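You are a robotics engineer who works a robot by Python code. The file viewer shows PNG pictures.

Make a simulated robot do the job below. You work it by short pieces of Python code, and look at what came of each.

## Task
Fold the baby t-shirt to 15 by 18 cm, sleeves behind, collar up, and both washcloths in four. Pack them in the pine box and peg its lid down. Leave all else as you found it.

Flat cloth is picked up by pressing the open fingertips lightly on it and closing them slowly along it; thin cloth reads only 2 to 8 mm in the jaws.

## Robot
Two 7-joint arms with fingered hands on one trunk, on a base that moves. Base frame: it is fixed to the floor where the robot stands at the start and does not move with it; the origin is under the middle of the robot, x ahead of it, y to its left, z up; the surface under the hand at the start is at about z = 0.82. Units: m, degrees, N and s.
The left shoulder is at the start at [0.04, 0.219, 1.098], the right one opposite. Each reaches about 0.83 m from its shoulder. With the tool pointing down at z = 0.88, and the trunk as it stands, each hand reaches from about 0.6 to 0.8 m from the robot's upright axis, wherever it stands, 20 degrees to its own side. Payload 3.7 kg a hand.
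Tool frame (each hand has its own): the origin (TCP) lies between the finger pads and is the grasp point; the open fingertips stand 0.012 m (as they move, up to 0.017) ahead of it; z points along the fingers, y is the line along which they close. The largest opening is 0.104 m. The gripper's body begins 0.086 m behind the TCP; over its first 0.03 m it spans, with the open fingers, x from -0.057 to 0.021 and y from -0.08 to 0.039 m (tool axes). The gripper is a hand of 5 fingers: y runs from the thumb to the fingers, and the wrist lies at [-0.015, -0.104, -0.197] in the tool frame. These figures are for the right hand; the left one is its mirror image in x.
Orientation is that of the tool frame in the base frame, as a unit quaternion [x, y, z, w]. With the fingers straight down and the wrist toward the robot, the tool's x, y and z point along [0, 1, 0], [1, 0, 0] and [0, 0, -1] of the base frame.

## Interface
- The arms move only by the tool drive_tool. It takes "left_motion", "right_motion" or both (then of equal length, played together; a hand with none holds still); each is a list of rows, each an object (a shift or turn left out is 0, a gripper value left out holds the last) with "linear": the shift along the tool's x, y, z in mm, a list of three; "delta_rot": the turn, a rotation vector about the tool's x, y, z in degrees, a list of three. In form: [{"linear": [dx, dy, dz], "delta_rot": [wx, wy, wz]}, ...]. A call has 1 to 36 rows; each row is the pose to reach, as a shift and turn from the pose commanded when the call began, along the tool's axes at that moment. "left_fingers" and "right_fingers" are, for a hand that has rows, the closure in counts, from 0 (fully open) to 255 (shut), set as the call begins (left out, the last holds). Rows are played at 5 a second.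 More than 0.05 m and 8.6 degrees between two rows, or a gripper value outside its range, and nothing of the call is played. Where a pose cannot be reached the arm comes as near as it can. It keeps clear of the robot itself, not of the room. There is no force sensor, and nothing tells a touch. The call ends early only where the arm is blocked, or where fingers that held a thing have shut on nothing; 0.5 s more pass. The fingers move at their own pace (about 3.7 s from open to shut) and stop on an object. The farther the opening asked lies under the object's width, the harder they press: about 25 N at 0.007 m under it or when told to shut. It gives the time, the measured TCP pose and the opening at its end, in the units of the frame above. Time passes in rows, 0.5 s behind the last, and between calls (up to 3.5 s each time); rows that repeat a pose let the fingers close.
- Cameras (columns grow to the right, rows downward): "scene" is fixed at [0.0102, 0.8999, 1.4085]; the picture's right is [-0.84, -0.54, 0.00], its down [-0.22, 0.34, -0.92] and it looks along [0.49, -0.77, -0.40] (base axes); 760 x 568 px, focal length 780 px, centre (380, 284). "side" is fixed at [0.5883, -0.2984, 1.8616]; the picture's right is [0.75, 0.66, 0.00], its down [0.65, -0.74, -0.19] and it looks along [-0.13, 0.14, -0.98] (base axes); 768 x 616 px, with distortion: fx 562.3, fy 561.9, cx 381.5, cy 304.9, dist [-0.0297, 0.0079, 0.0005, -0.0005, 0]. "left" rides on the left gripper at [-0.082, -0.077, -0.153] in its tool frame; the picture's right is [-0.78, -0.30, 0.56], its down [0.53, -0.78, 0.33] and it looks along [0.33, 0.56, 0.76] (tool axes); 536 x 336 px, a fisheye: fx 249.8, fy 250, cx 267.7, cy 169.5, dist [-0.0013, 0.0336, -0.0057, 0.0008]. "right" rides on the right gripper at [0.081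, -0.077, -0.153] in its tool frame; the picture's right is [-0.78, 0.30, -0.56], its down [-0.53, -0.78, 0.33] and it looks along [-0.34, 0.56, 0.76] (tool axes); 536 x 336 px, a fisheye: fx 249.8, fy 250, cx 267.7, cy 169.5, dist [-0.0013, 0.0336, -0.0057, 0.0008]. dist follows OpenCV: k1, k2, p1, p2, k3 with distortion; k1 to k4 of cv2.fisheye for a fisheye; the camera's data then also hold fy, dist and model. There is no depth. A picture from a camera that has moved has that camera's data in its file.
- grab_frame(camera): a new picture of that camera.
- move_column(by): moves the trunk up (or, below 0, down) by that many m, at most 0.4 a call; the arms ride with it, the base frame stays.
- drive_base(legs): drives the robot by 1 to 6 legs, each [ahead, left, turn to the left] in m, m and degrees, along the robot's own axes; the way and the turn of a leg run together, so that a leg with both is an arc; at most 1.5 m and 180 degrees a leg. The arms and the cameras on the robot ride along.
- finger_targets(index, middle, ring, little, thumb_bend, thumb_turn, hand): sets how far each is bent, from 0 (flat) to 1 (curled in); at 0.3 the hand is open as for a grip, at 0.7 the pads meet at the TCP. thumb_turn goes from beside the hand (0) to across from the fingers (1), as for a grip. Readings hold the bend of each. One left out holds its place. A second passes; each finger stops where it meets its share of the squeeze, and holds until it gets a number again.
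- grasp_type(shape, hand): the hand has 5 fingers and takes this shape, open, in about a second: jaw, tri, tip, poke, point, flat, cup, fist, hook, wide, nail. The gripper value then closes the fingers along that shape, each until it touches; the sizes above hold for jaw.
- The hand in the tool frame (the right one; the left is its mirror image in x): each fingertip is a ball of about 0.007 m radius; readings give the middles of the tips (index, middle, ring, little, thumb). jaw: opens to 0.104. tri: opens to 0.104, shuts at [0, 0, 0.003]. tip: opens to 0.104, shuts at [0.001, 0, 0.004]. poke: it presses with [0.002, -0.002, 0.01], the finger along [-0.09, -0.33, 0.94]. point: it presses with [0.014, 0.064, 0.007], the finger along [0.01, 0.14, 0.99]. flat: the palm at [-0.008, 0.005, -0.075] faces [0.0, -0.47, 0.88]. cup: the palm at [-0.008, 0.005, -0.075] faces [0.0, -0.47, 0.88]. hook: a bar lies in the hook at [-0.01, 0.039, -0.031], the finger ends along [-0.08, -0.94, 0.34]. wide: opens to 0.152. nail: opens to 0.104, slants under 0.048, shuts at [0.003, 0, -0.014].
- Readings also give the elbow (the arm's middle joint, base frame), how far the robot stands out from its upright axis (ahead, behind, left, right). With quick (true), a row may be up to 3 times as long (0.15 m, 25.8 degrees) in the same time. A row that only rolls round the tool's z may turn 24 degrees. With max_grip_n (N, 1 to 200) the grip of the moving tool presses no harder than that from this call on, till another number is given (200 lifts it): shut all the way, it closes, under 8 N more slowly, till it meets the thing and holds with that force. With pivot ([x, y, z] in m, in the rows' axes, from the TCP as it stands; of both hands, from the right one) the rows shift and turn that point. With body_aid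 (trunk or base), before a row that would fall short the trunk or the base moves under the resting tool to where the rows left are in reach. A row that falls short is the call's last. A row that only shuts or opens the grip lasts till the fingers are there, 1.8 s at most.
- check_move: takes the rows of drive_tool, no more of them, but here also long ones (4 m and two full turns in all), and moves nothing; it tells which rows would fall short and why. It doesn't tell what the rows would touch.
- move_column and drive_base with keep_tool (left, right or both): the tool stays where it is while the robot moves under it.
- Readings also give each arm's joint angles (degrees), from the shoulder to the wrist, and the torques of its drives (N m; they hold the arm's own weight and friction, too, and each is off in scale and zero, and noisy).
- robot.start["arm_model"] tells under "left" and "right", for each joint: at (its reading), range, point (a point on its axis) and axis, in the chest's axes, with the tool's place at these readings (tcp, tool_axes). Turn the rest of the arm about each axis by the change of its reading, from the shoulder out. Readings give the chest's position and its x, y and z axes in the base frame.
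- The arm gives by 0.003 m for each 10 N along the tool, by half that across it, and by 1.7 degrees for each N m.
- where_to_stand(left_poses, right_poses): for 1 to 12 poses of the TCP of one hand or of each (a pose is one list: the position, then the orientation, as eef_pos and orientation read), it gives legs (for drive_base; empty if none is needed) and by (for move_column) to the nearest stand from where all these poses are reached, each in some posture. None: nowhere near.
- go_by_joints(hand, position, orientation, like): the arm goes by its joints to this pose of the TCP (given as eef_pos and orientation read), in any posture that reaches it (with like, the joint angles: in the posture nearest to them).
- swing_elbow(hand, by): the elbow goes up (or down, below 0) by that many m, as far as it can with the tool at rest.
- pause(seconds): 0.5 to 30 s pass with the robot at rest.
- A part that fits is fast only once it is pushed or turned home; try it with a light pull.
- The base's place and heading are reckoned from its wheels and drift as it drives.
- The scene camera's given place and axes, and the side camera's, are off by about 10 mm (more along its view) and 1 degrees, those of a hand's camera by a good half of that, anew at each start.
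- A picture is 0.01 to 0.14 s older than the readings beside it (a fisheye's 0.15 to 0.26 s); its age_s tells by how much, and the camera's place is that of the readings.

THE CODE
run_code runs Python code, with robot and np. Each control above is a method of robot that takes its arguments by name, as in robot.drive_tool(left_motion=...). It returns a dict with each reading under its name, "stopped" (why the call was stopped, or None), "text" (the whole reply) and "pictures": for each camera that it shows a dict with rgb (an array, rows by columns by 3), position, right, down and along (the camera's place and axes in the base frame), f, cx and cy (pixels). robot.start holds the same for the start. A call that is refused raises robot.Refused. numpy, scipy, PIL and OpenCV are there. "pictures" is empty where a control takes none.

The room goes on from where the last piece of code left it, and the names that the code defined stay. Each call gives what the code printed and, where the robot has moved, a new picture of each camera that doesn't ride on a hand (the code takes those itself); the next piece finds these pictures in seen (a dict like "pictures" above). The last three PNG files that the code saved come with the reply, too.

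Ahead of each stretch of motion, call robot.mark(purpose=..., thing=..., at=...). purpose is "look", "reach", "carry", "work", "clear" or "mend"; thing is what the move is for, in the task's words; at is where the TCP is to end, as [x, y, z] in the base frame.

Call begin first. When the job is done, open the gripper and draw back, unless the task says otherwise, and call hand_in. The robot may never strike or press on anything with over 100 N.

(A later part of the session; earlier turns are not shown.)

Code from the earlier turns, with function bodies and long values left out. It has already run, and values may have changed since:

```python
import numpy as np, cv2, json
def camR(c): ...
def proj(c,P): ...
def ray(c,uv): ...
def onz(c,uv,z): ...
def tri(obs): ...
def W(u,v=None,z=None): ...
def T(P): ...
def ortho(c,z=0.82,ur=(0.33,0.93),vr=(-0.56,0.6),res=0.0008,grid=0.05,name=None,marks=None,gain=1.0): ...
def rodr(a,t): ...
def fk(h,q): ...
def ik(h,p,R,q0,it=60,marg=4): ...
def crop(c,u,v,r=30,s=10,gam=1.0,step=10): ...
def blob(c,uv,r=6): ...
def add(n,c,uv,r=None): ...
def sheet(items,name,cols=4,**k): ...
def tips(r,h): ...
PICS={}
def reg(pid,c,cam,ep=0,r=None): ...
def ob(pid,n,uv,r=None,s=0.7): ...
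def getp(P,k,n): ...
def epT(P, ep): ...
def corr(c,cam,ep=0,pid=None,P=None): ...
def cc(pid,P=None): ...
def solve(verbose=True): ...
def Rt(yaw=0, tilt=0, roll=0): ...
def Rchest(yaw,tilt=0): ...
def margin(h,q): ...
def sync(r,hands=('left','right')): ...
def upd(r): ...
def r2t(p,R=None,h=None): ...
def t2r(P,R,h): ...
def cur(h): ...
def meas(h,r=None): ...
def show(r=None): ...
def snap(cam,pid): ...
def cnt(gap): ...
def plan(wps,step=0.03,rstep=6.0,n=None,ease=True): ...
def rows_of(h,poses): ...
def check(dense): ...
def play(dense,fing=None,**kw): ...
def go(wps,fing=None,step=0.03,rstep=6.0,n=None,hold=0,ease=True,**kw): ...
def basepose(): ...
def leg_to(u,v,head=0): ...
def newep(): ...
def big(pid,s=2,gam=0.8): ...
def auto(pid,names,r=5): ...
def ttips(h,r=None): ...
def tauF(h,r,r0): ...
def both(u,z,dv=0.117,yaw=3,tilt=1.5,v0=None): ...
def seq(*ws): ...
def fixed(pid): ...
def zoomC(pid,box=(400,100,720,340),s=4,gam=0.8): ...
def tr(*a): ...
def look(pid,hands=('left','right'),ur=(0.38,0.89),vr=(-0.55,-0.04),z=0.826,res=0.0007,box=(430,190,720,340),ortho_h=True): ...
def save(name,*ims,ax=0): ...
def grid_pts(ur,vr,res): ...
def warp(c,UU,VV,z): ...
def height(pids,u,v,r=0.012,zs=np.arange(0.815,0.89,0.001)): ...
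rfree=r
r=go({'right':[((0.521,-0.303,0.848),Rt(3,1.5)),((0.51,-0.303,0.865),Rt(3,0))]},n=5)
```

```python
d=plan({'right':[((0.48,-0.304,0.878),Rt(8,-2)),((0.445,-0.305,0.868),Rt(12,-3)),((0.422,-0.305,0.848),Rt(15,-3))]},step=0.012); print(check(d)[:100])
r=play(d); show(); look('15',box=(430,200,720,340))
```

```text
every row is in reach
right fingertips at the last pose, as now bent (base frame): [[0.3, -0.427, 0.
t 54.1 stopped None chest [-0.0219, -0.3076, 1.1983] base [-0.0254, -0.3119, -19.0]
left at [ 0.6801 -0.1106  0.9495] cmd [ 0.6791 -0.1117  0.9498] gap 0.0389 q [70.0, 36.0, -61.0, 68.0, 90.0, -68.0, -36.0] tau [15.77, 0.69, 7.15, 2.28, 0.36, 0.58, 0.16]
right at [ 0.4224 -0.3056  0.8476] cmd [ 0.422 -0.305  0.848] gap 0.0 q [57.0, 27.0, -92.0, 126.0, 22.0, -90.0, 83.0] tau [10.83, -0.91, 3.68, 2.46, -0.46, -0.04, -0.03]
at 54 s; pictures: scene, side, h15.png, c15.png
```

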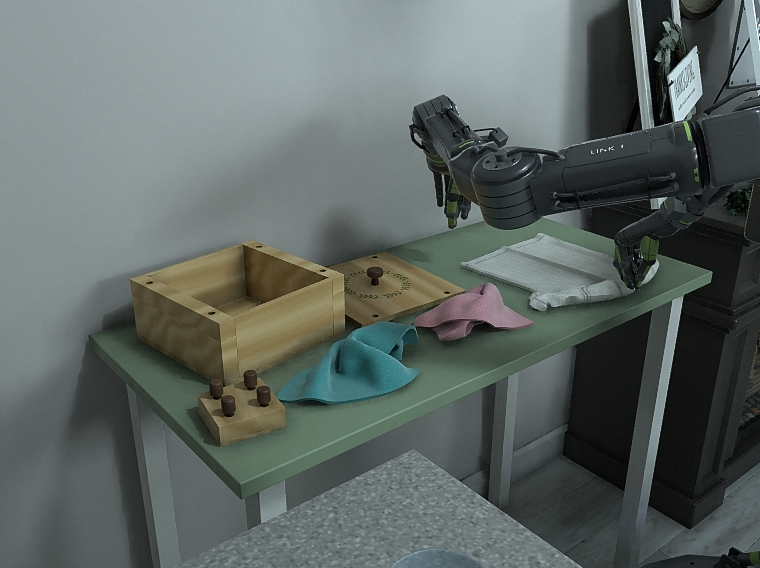

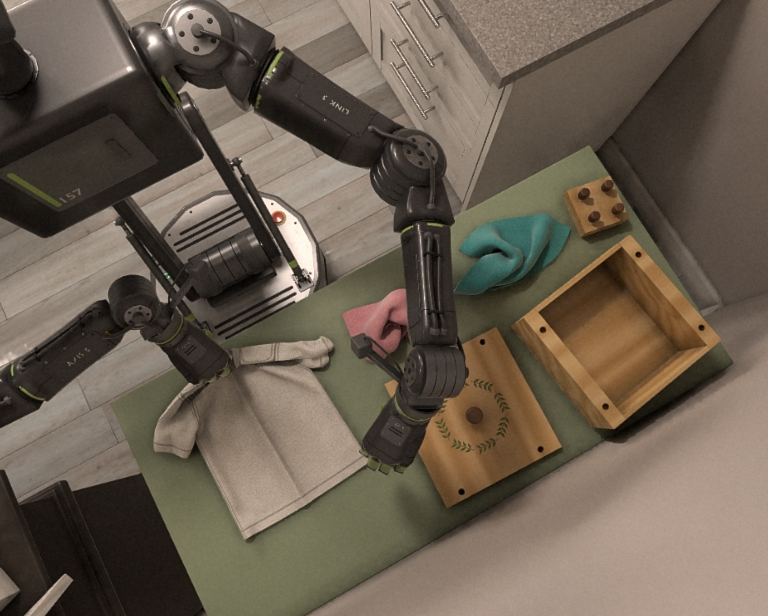

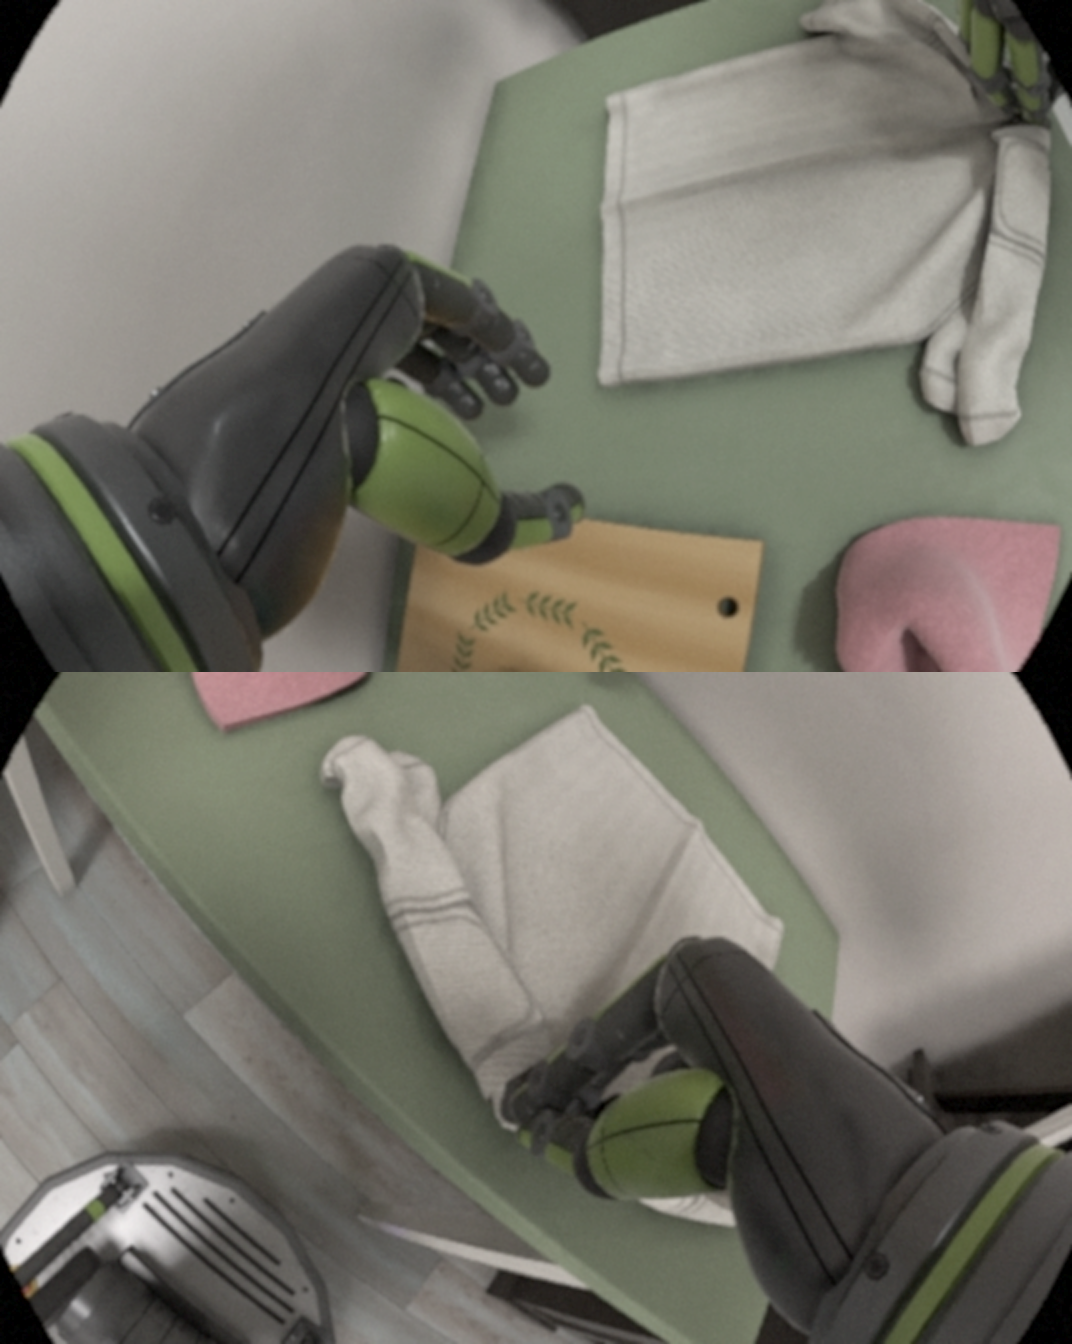

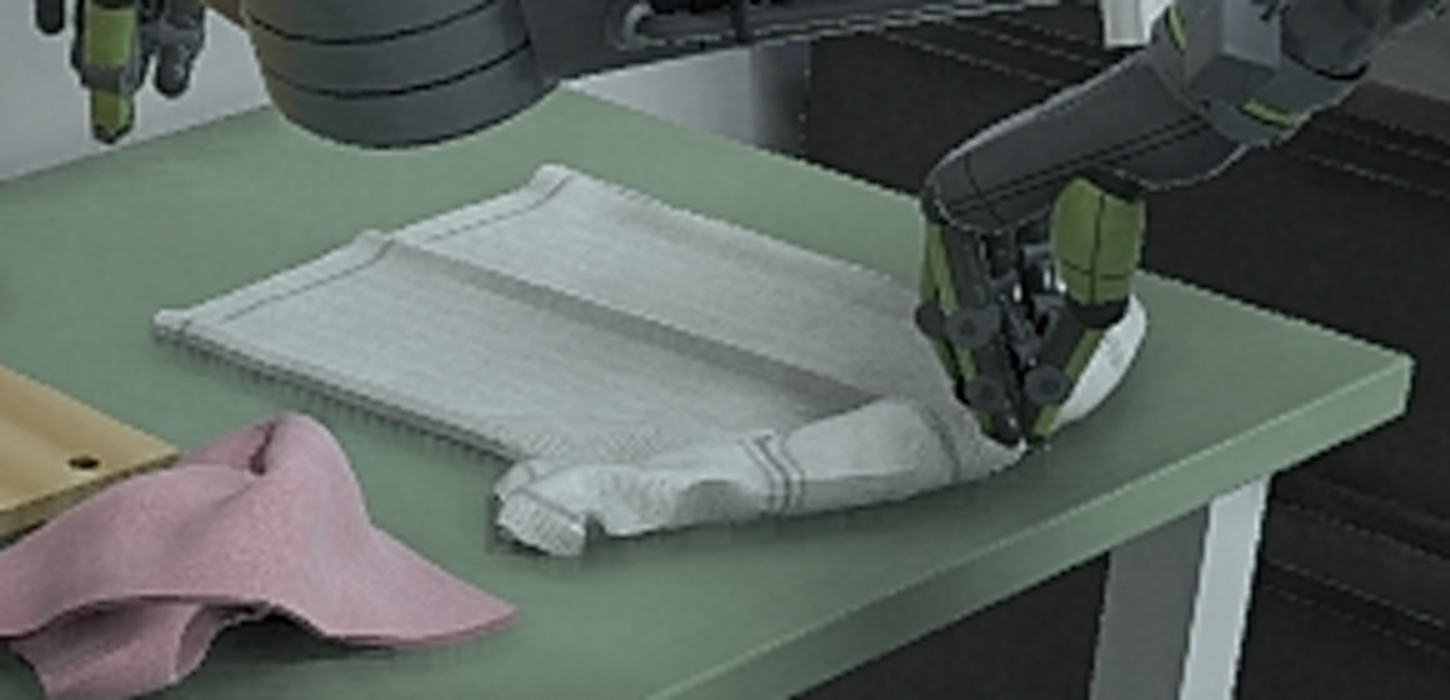

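```python
robot.mark(purpose='clear',thing='baby t-shirt collar',at=W(0.45,-0.29,0.93).tolist())
r=go({'right':[((0.422,-0.305,0.85),Rt(15,-3))]},n=4,fing={'right':cnt(0.03)})
r=go({'right':[((0.42,-0.305,0.88),Rt(18,-3)),((0.44,-0.31,0.94),Rt(35,0))]},step=0.02); show(); look('16',box=(430,200,720,340))
```

```text
t 58.5 stopped None chest [-0.0219, -0.3079, 1.1989] base [-0.0254, -0.3119, -19.0]
left at [ 0.6801 -0.1106  0.9495] cmd [ 0.6791 -0.1117  0.9498] gap 0.0389 q [69.0, 36.0, -61.0, 68.0, 90.0, -68.0, -36.0] tau [15.55, 0.38, 7.18, 2.33, 0.35, 0.57, 0.14]
right at [ 0.4403 -0.3098  0.9387] cmd [ 0.44 -0.31  0.94] gap 0.032 q [69.0, 34.0, -84.0, 132.0, 41.0, -79.0, 62.0] tau [11.87, -0.48, 4.15, 0.67, -0.5, 0.21, -0.03]
at 59 s; pictures: scene, side, h16.png, c16.png
```

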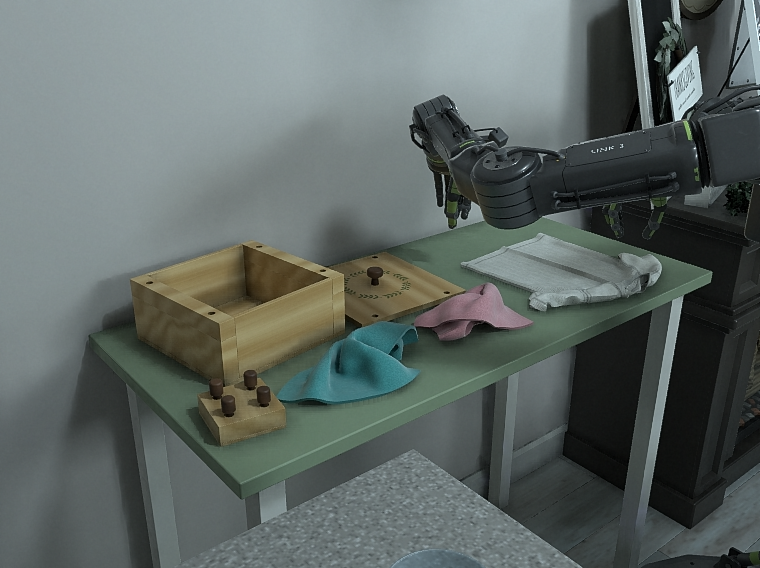

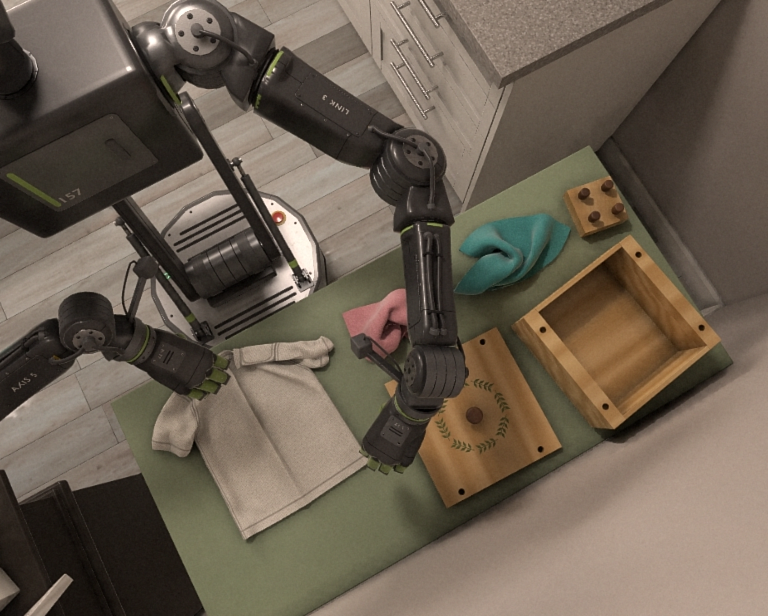

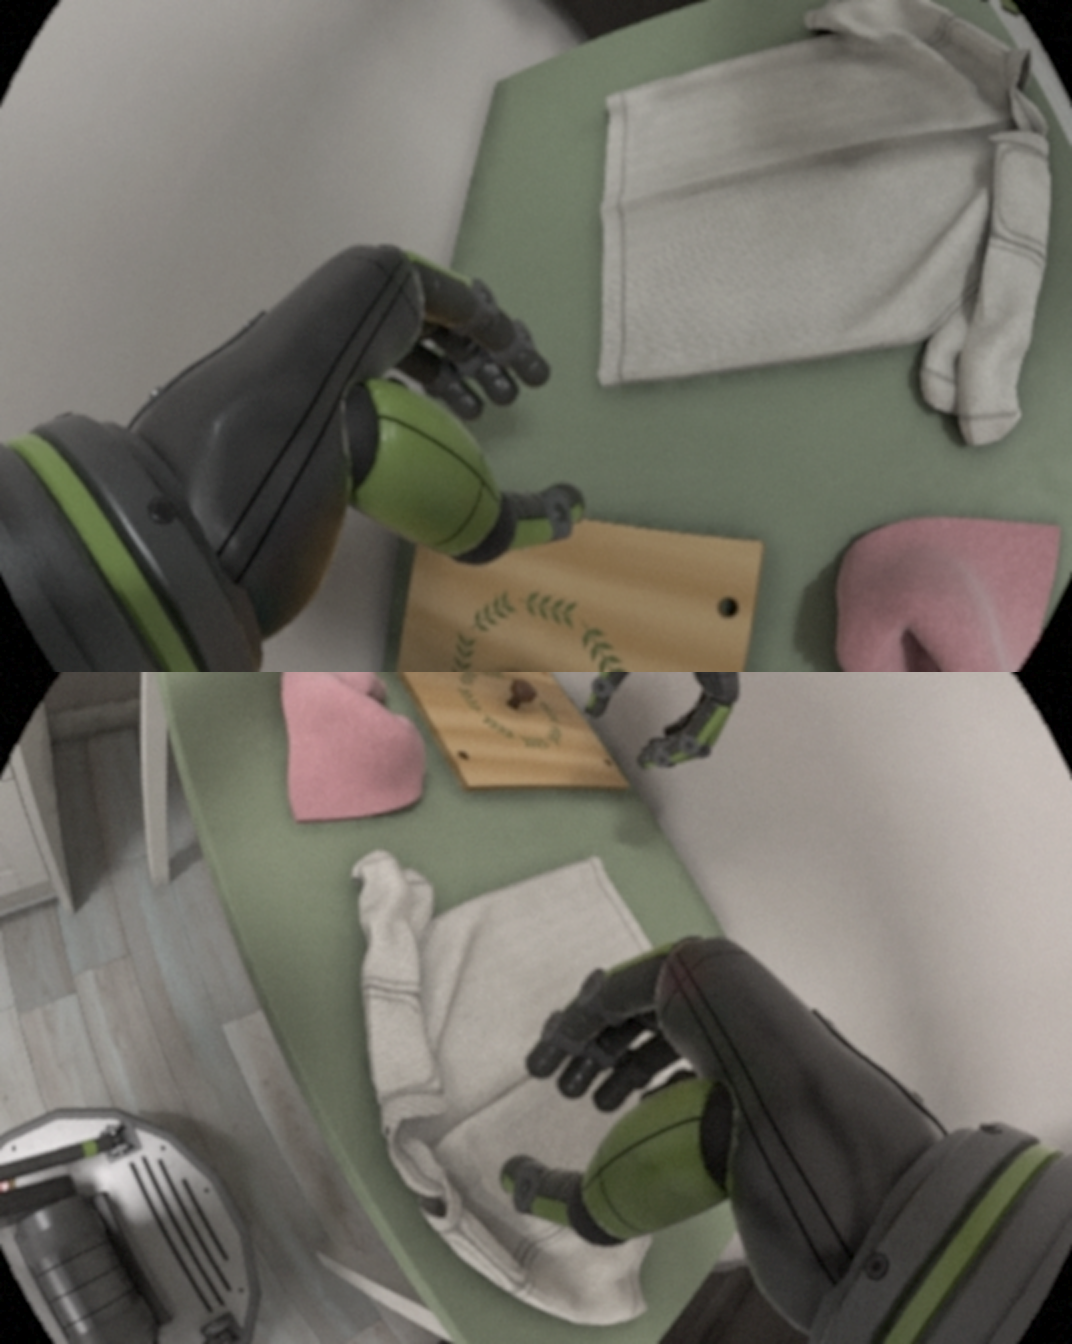

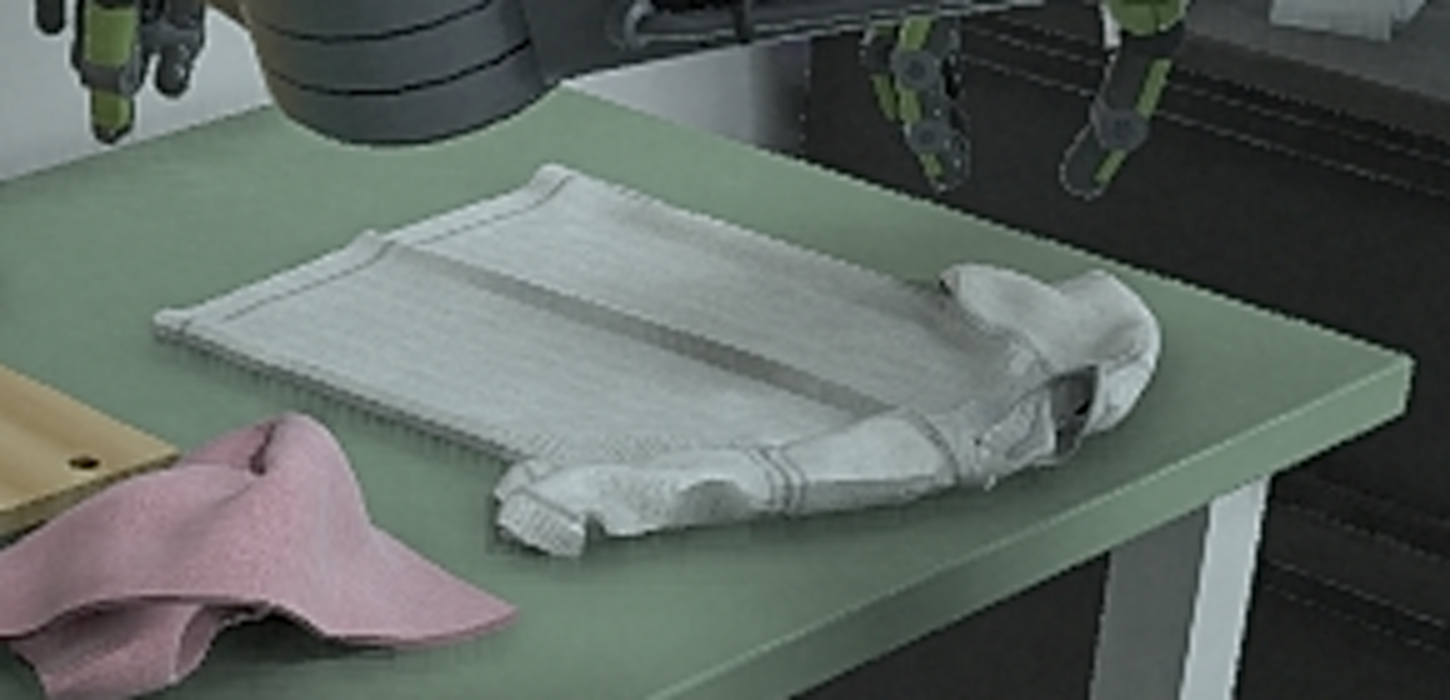

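```python
kw=dict(ur=(0.38,0.60),vr=(-0.52,-0.08),res=0.0003,z=0.835,gain=1.35,grid=0.02)
save('a1.png',ortho(cc('S16'),**kw),ortho(cc('R16'),**kw)); save('a2.png',ortho(cc('L16'),**kw),ortho(cc('C16'),**kw))
```

```text
at 59 s; pictures: a1.png, a2.png
```

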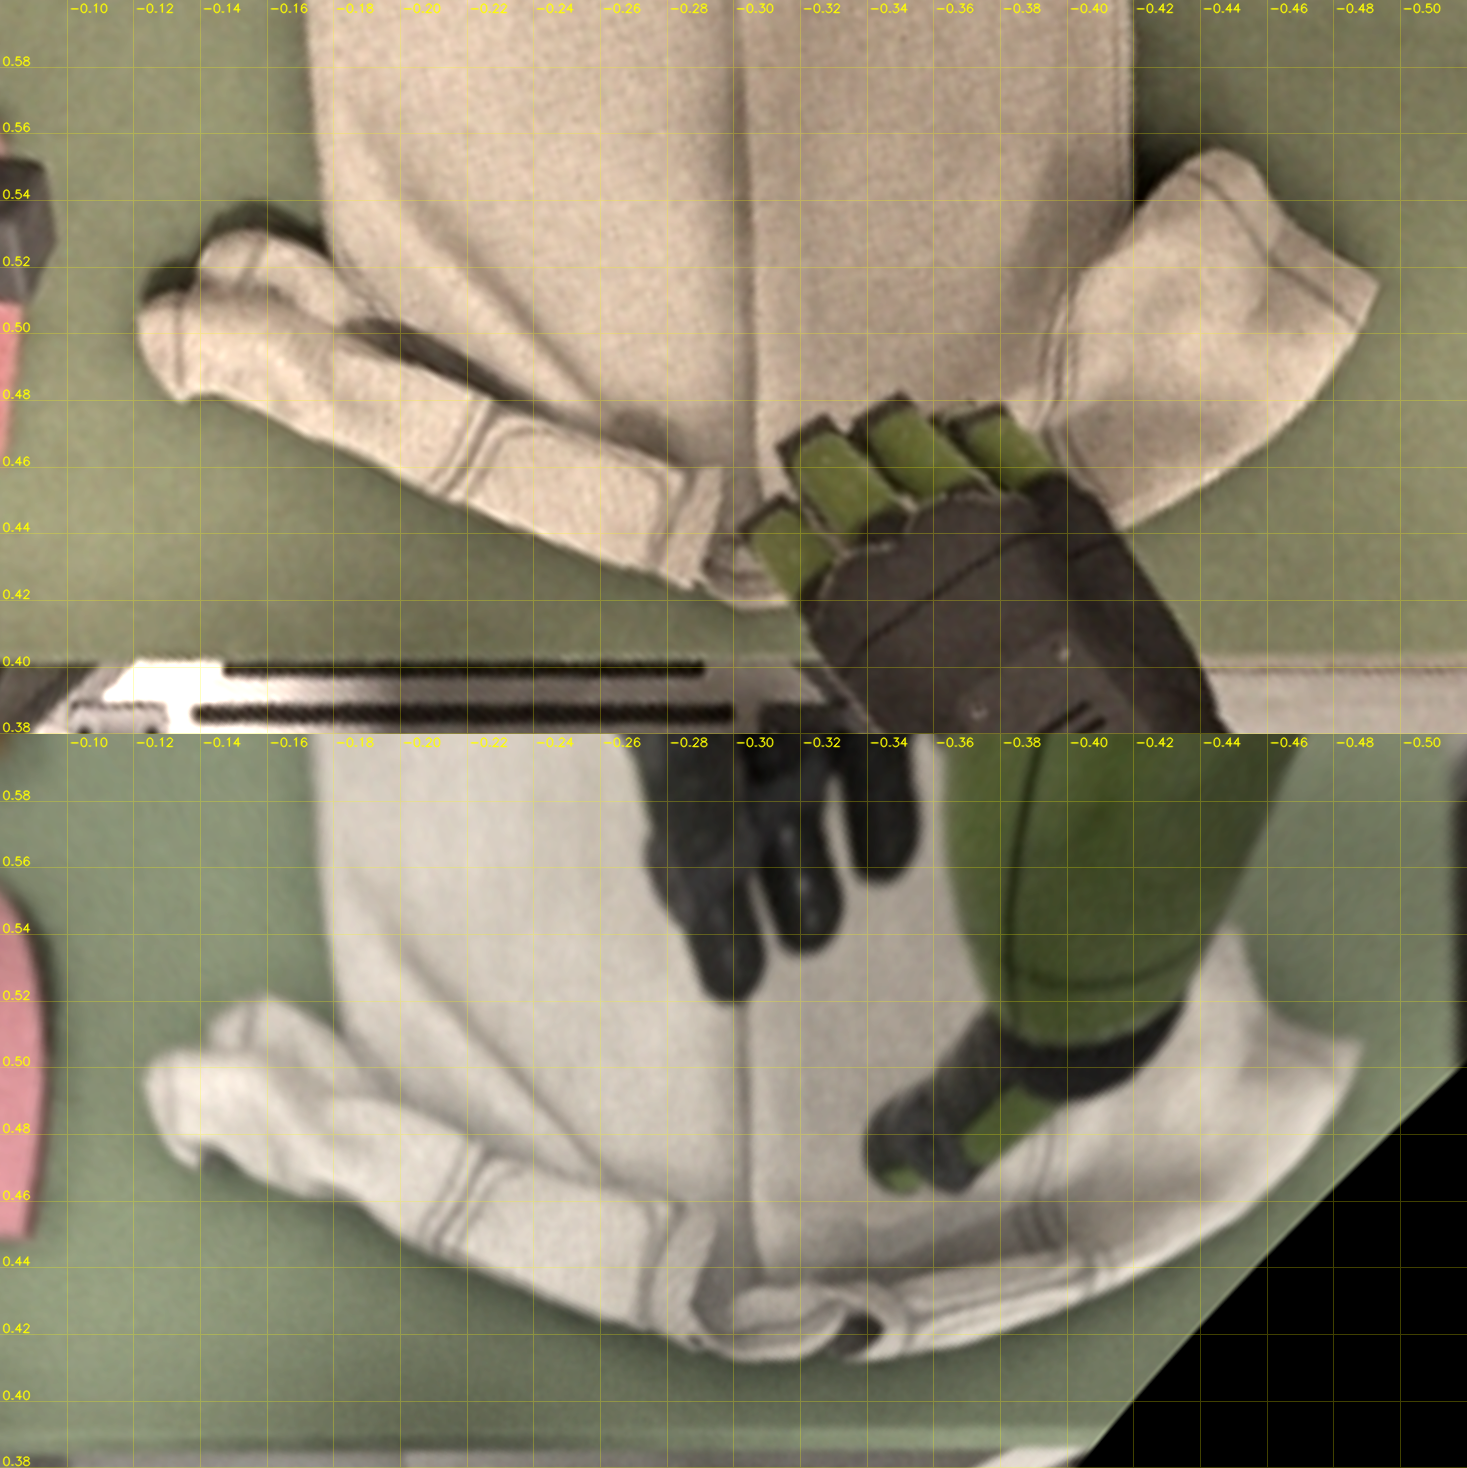

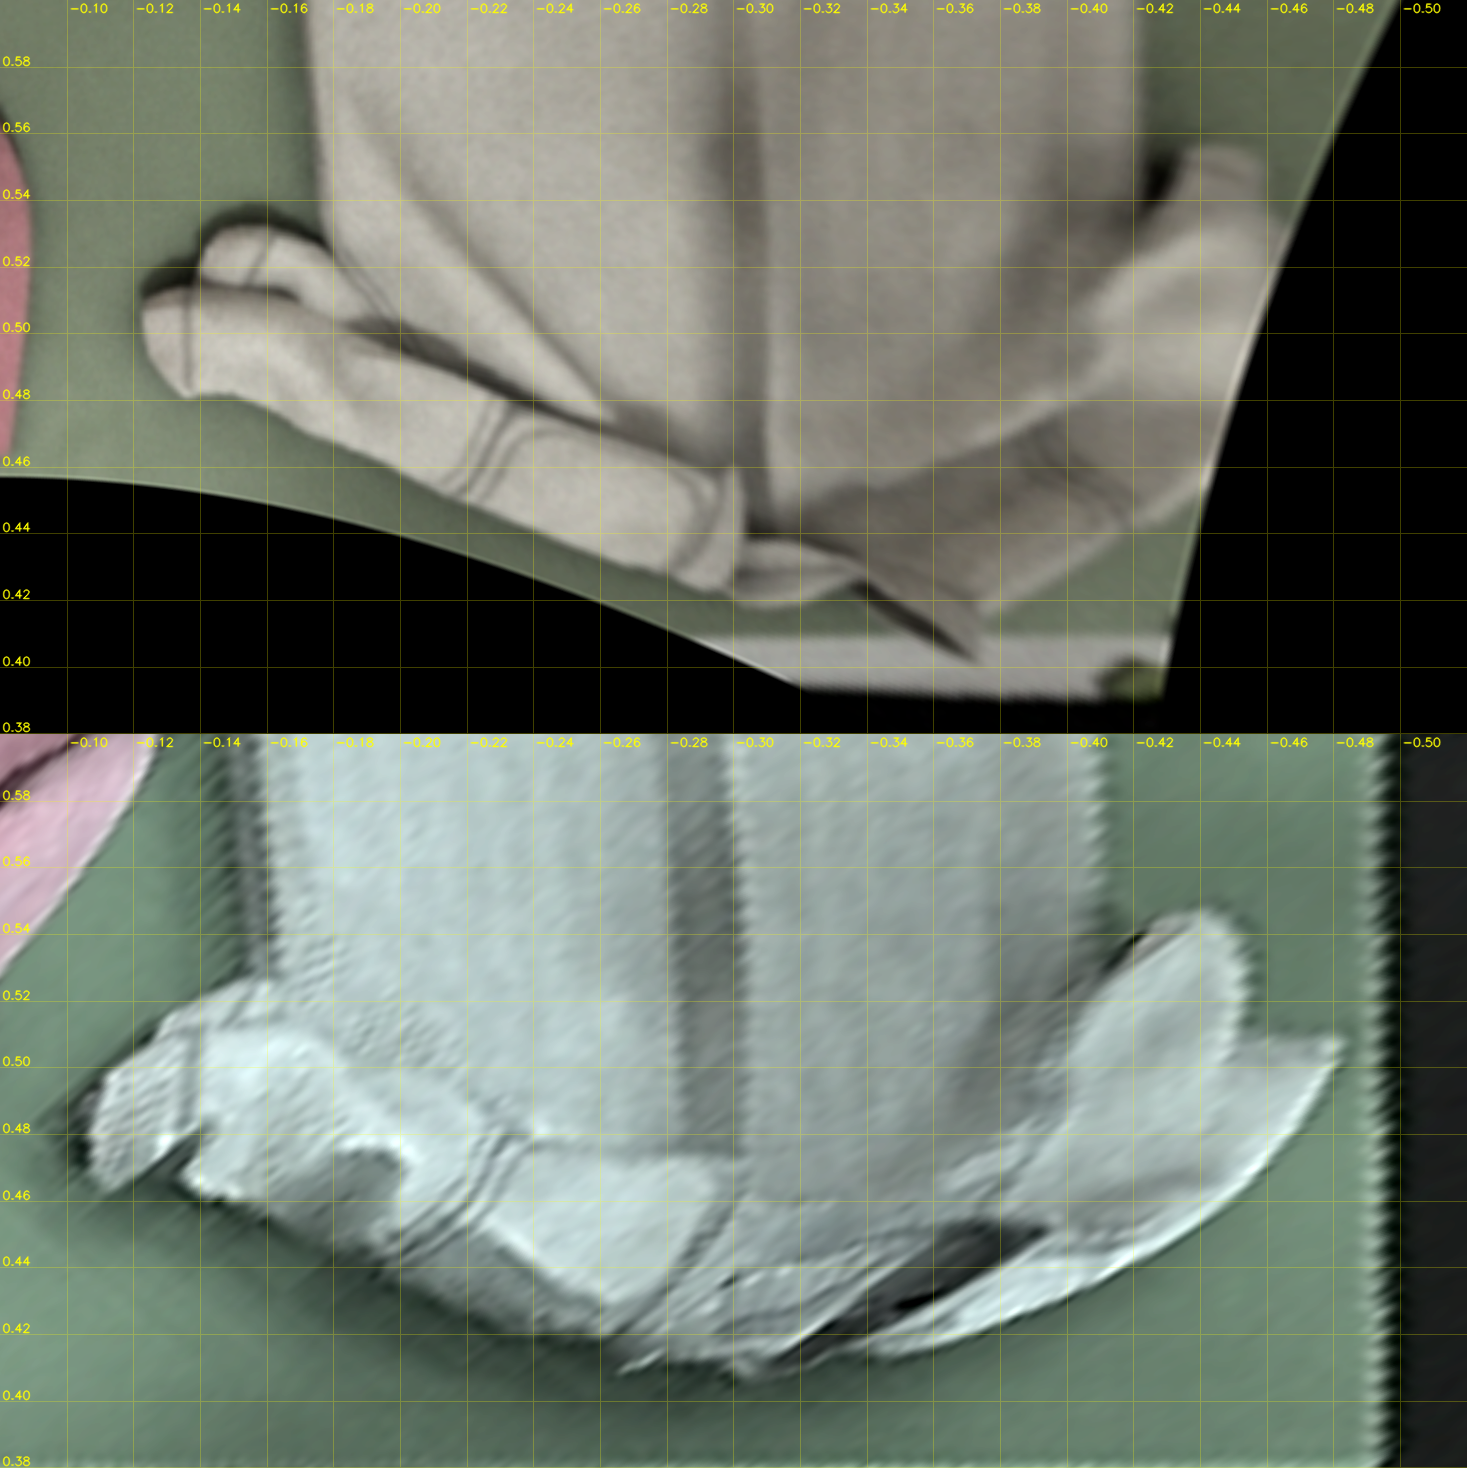

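```python
def at(P,R,pt): return (np.array(P,float)-T(R@np.array(pt,float)),R)
midL=(0.011,0.037,0.004); midR=(-0.011,0.037,0.004)
RL=Rt(-35,-15); RR=Rt(35,-15)
robot.mark(purpose='mend',thing='baby t-shirt shoulders',at=W(at((0.417,-0.20,0.8355),RL,midL)[0]).tolist())
d=plan({'left':[((0.58,-0.15,0.93),Rt(-48,-5)),at((0.497,-0.243,0.885),RL,midL),at((0.496,-0.245,0.8355),RL,midL)],
        'right':[((0.435,-0.37,0.925),Rt(35,-8)),at((0.467,-0.365,0.885),RR,midR),at((0.467,-0.365,0.8325),RR,midR)]},step=0.022); print(check(d)[:100])
d2={'left':[at((0.417,-0.198,0.8355),RL,midL)],'right':[at((0.392,-0.405,0.8325),RR,midR)]}; print(check(d2)[:300])
r=play(d,fing={'left':cnt(0.06),'right':cnt(0.06)}); show(); print(ttips('left'),ttips('right')); look('17',box=(430,200,720,340))
```

```text
every row is in reach
left fingertips at the last pose, as now bent (base frame): [[0.367, -0.404, 0
every row is in reach
left fingertips at the last pose, as now bent (base frame): [[0.308, -0.334, 0.839], [0.322, -0.324, 0.839], [0.336, -0.316, 0.843], [0.351, -0.311, 0.854], [0.282, -0.287, 0.855]]
right fingertips at the last pose, as now bent (base frame): [[0.218, -0.506, 0.834], [0.223, -0.
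t 63.0 stopped None chest [-0.0227, -0.3087, 1.1983] base [-0.0254, -0.3119, -19.0]
left at [ 0.4619 -0.2337  0.8482] cmd [ 0.4613 -0.2341  0.8489] gap 0.0607 q [58.0, 34.0, -79.0, 116.0, 48.0, -78.0, 44.0] tau [11.53, -0.66, 6.88, 2.76, -0.41, 0.36, 0.13]
right at [ 0.4323 -0.3761  0.8455] cmd [ 0.4323 -0.3759  0.8459] gap 0.0582 q [64.0, 41.0, -89.0, 123.0, 47.0, -73.0, 50.0] tau [12.18, 0.28, 4.57, 1.84, -0.08, 0.14, -0.02]
[[ 0.4866 -0.2593  0.8347]
 [ 0.4969 -0.245   0.8348]
 [ 0.5073 -0.2328  0.8382]
 [ 0.5212 -0.2231  0.8487]
 [ 0.4309 -0.2118  0.8564]] [[ 0.4575 -0.3511  0.8319]
 [ 0.4672 -0.3648  0.832 ]
 [ 0.4772 -0.3791  0.8356]
 [ 0.4908 -0.3869  0.8468]
 [ 0.4019 -0.3979  0.8524]]
at 63 s; pictures: scene, side, h17.png, c17.png
```

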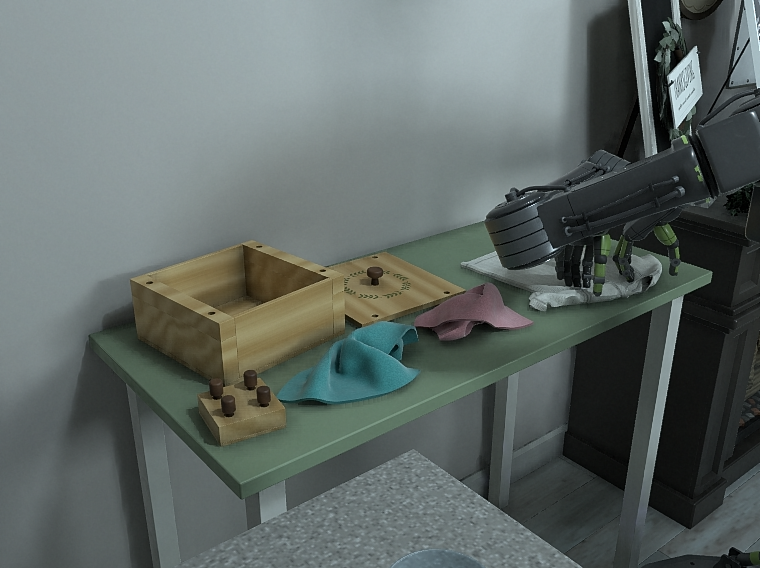

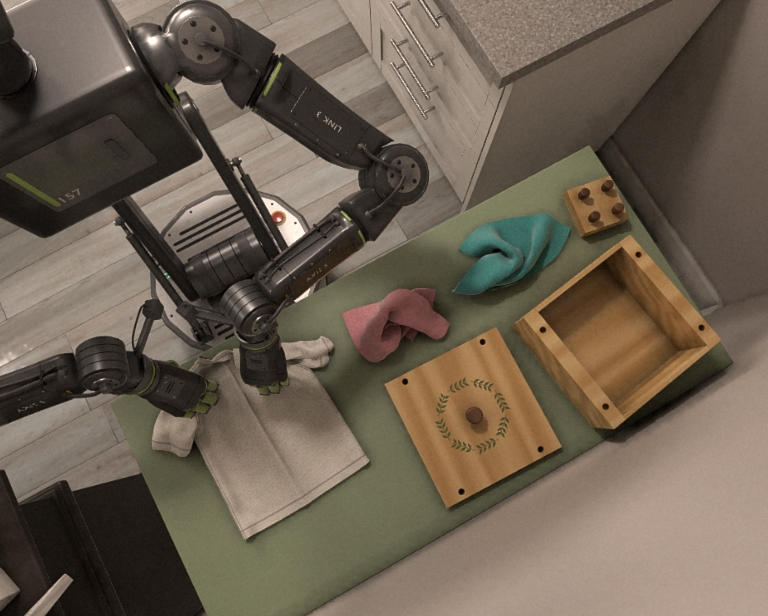

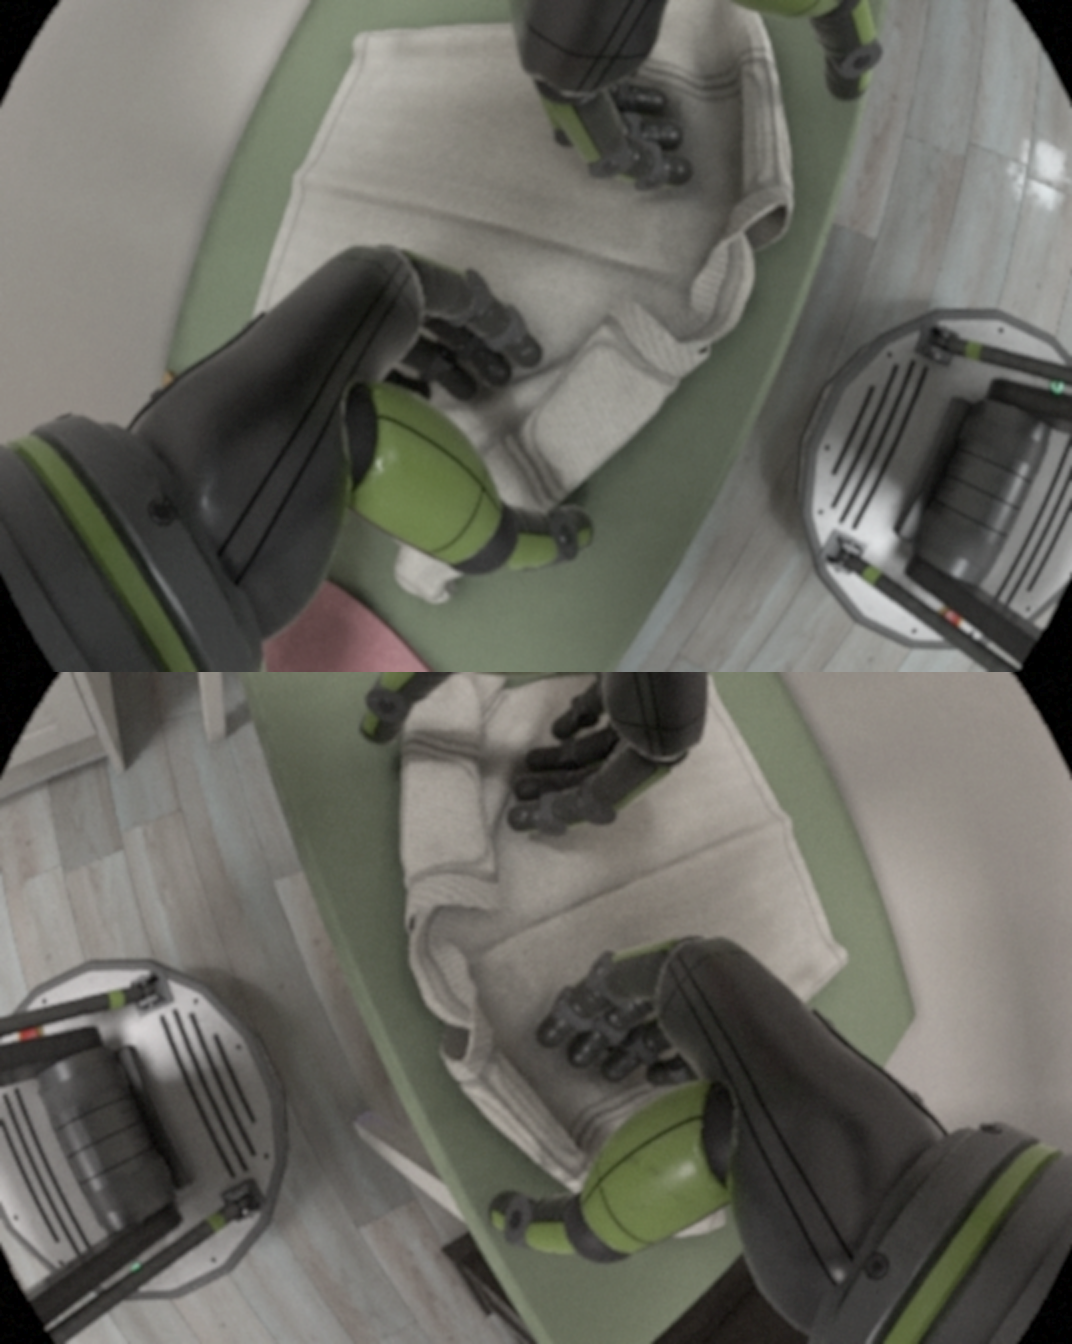

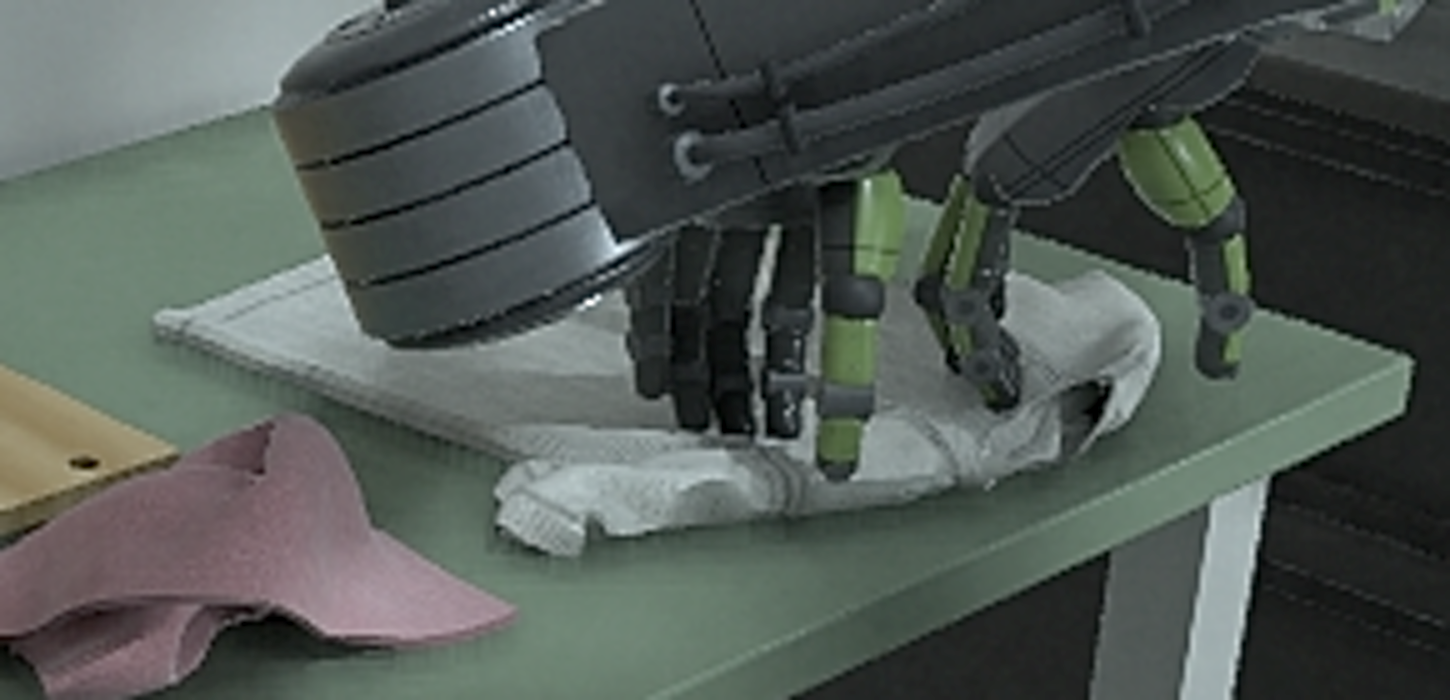

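```python
r=go(d2,step=0.009); show(); look('18',box=(430,200,720,340))
```

```text
t 66.2 stopped None chest [-0.0235, -0.3084, 1.1982] base [-0.0254, -0.3119, -19.0]
left at [ 0.3835 -0.1871  0.8488] cmd [ 0.3823 -0.1871  0.8489] gap 0.061 q [53.0, 46.0, -82.0, 134.0, 42.0, -79.0, 51.0] tau [8.44, 0.24, 5.87, 3.26, -0.48, 0.22, 0.18]
right at [ 0.3574 -0.4163  0.8452] cmd [ 0.3573 -0.4159  0.8459] gap 0.0582 q [59.0, 52.0, -93.0, 138.0, 39.0, -74.0, 56.0] tau [9.32, 1.57, 3.57, 1.86, -0.08, 0.2, -0.11]
at 66 s; pictures: scene, side, h18.png, c18.png
```

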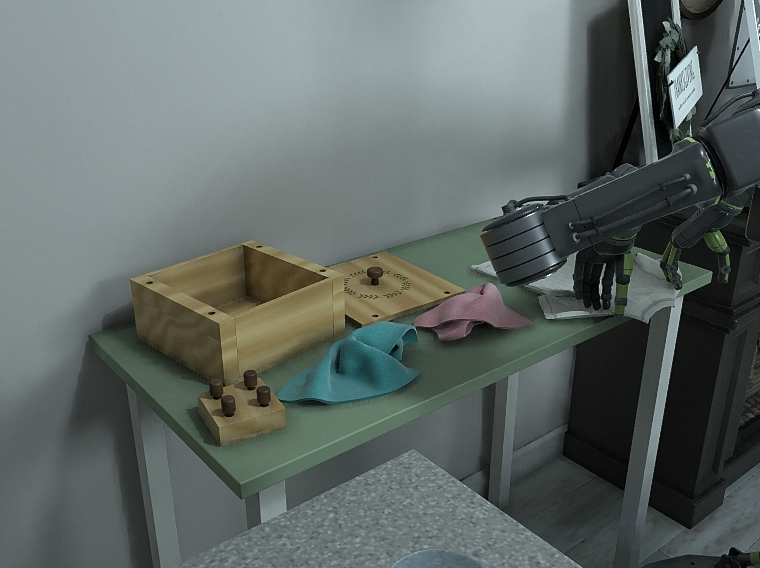

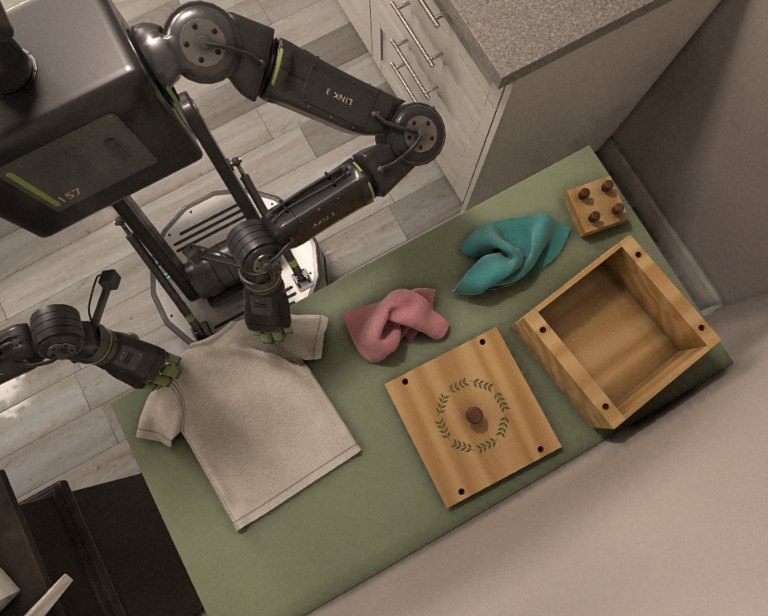

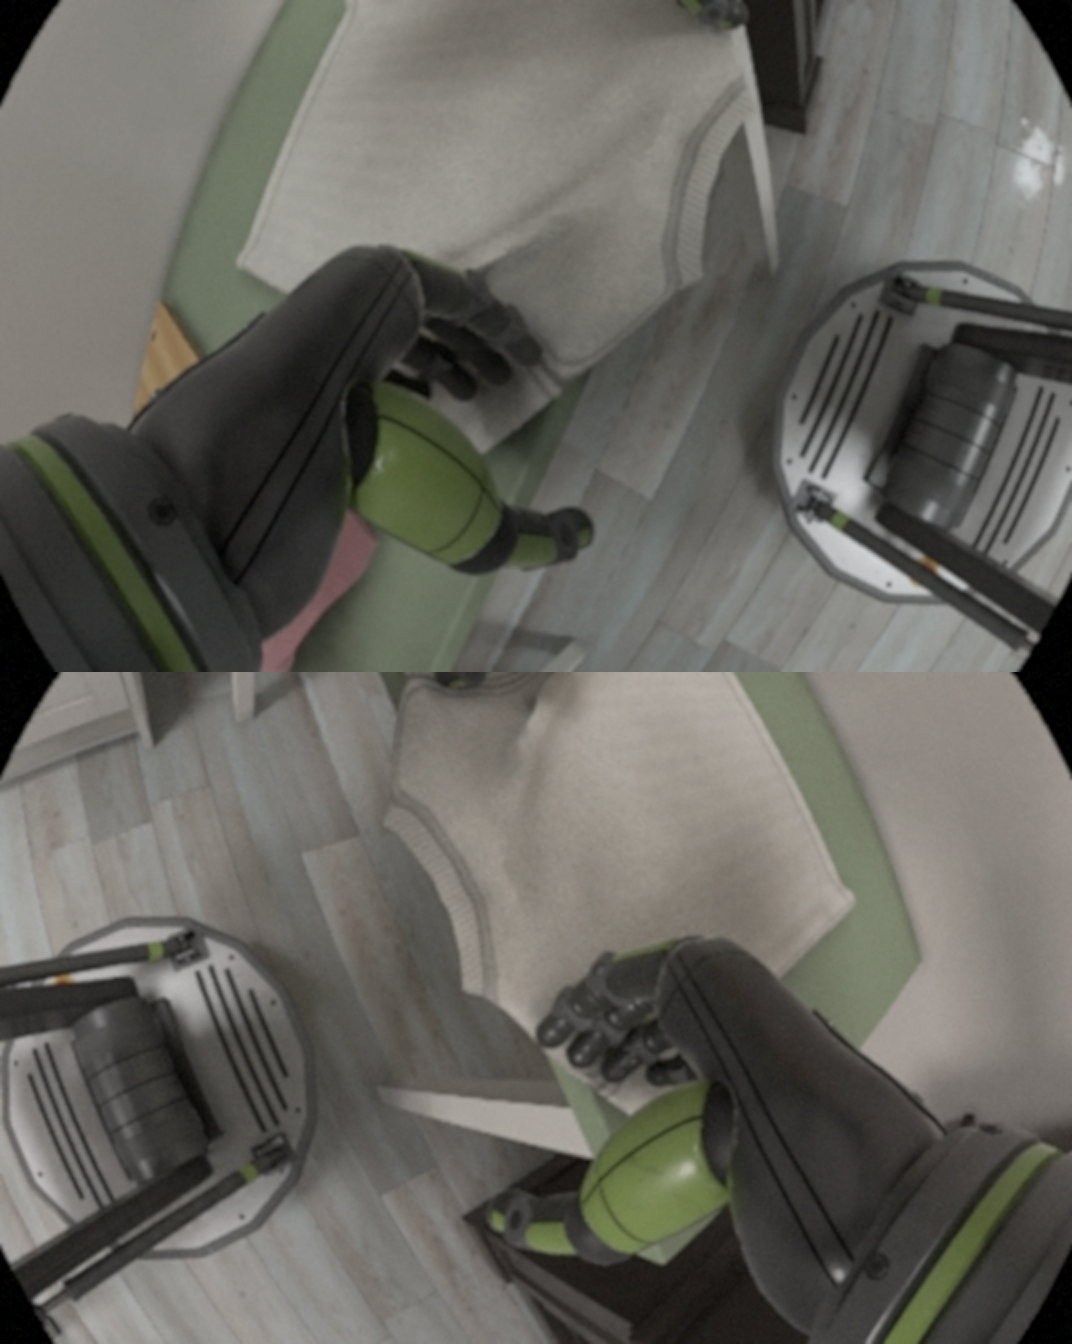

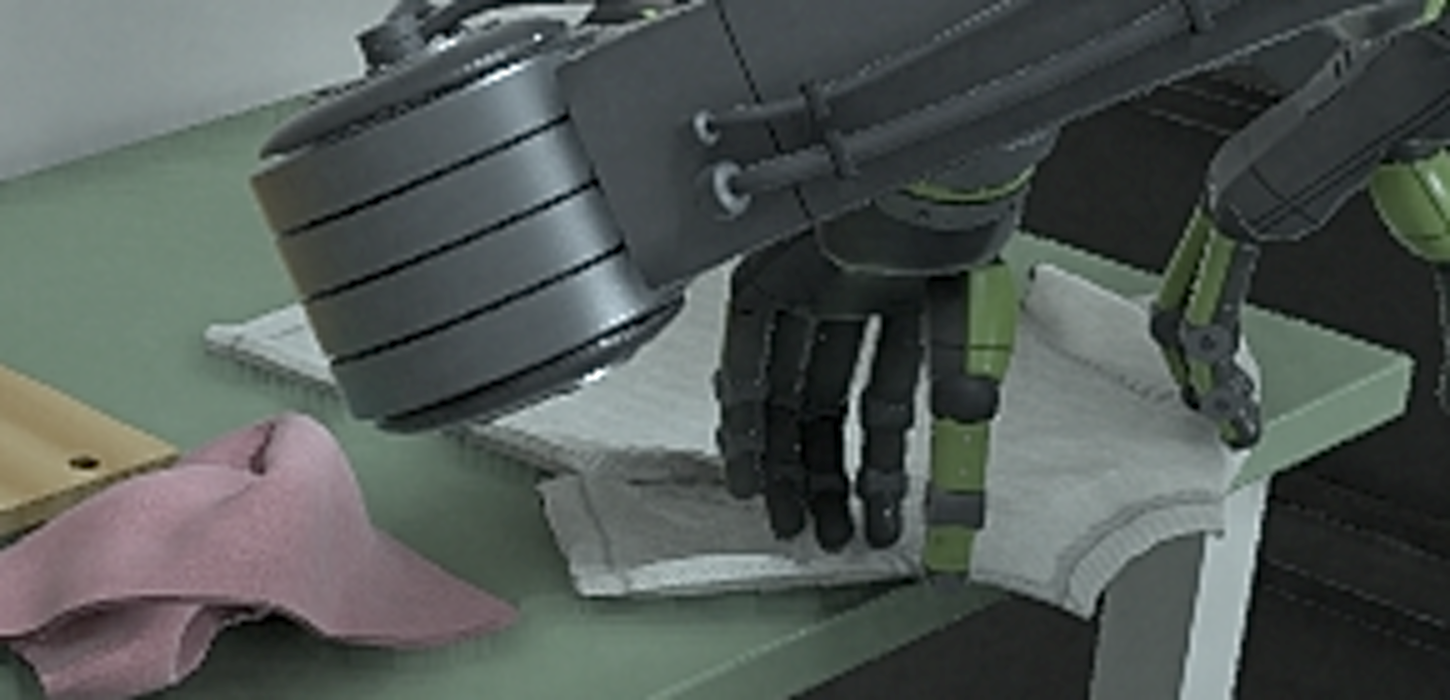

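```python
robot.mark(purpose='reach',thing='baby t-shirt hem',at=W(0.67,-0.19,0.835).tolist())
r=go({'left':[((0.39,-0.187,0.885),Rt(-35,-13)),((0.48,-0.17,0.92),Rt(-45,-5)),((0.59,-0.18,0.92),Rt(-55,0))],'right':[((0.364,-0.416,0.885),Rt(35,-13)),((0.47,-0.43,0.92),Rt(45,-5)),((0.59,-0.425,0.92),Rt(55,0))]},fing={'left':cnt(0.03),'right':cnt(0.03)},step=0.03)
fixed('19a')
r=upd(robot.drive_base(legs=[[0.07,0,0]])); newep(); sync(r); show()
look('19',box=(430,200,720,340),ur=(0.33,0.80))
save('a.png',ortho(cc('S18'),ur=(0.33,0.75),vr=(-0.55,-0.04),res=0.0005,z=0.825,grid=0.02,gain=1.25))
```

```text
t 70.8 stopped None chest [0.0456, -0.3321, 1.1972] base [0.0424, -0.3306, -18.9]
left at [ 0.6624 -0.1797  0.9192] cmd [ 0.6624 -0.1797  0.9192] gap 0.0304 q [66.0, 43.0, -71.0, 98.0, 76.0, -57.0, -4.0] tau [13.11, 0.89, 8.02, 2.03, -0.08, 0.69, 0.21]
right at [ 0.662  -0.4246  0.9188] cmd [ 0.662  -0.4246  0.9188] gap 0.0292 q [74.0, 47.0, -82.0, 98.0, 82.0, -50.0, -7.0] tau [15.11, 1.55, 5.71, 0.53, 0.26, 0.65, -0.02]
at 71 s; pictures: scene, side, h19.png, c19.png, a.png
```

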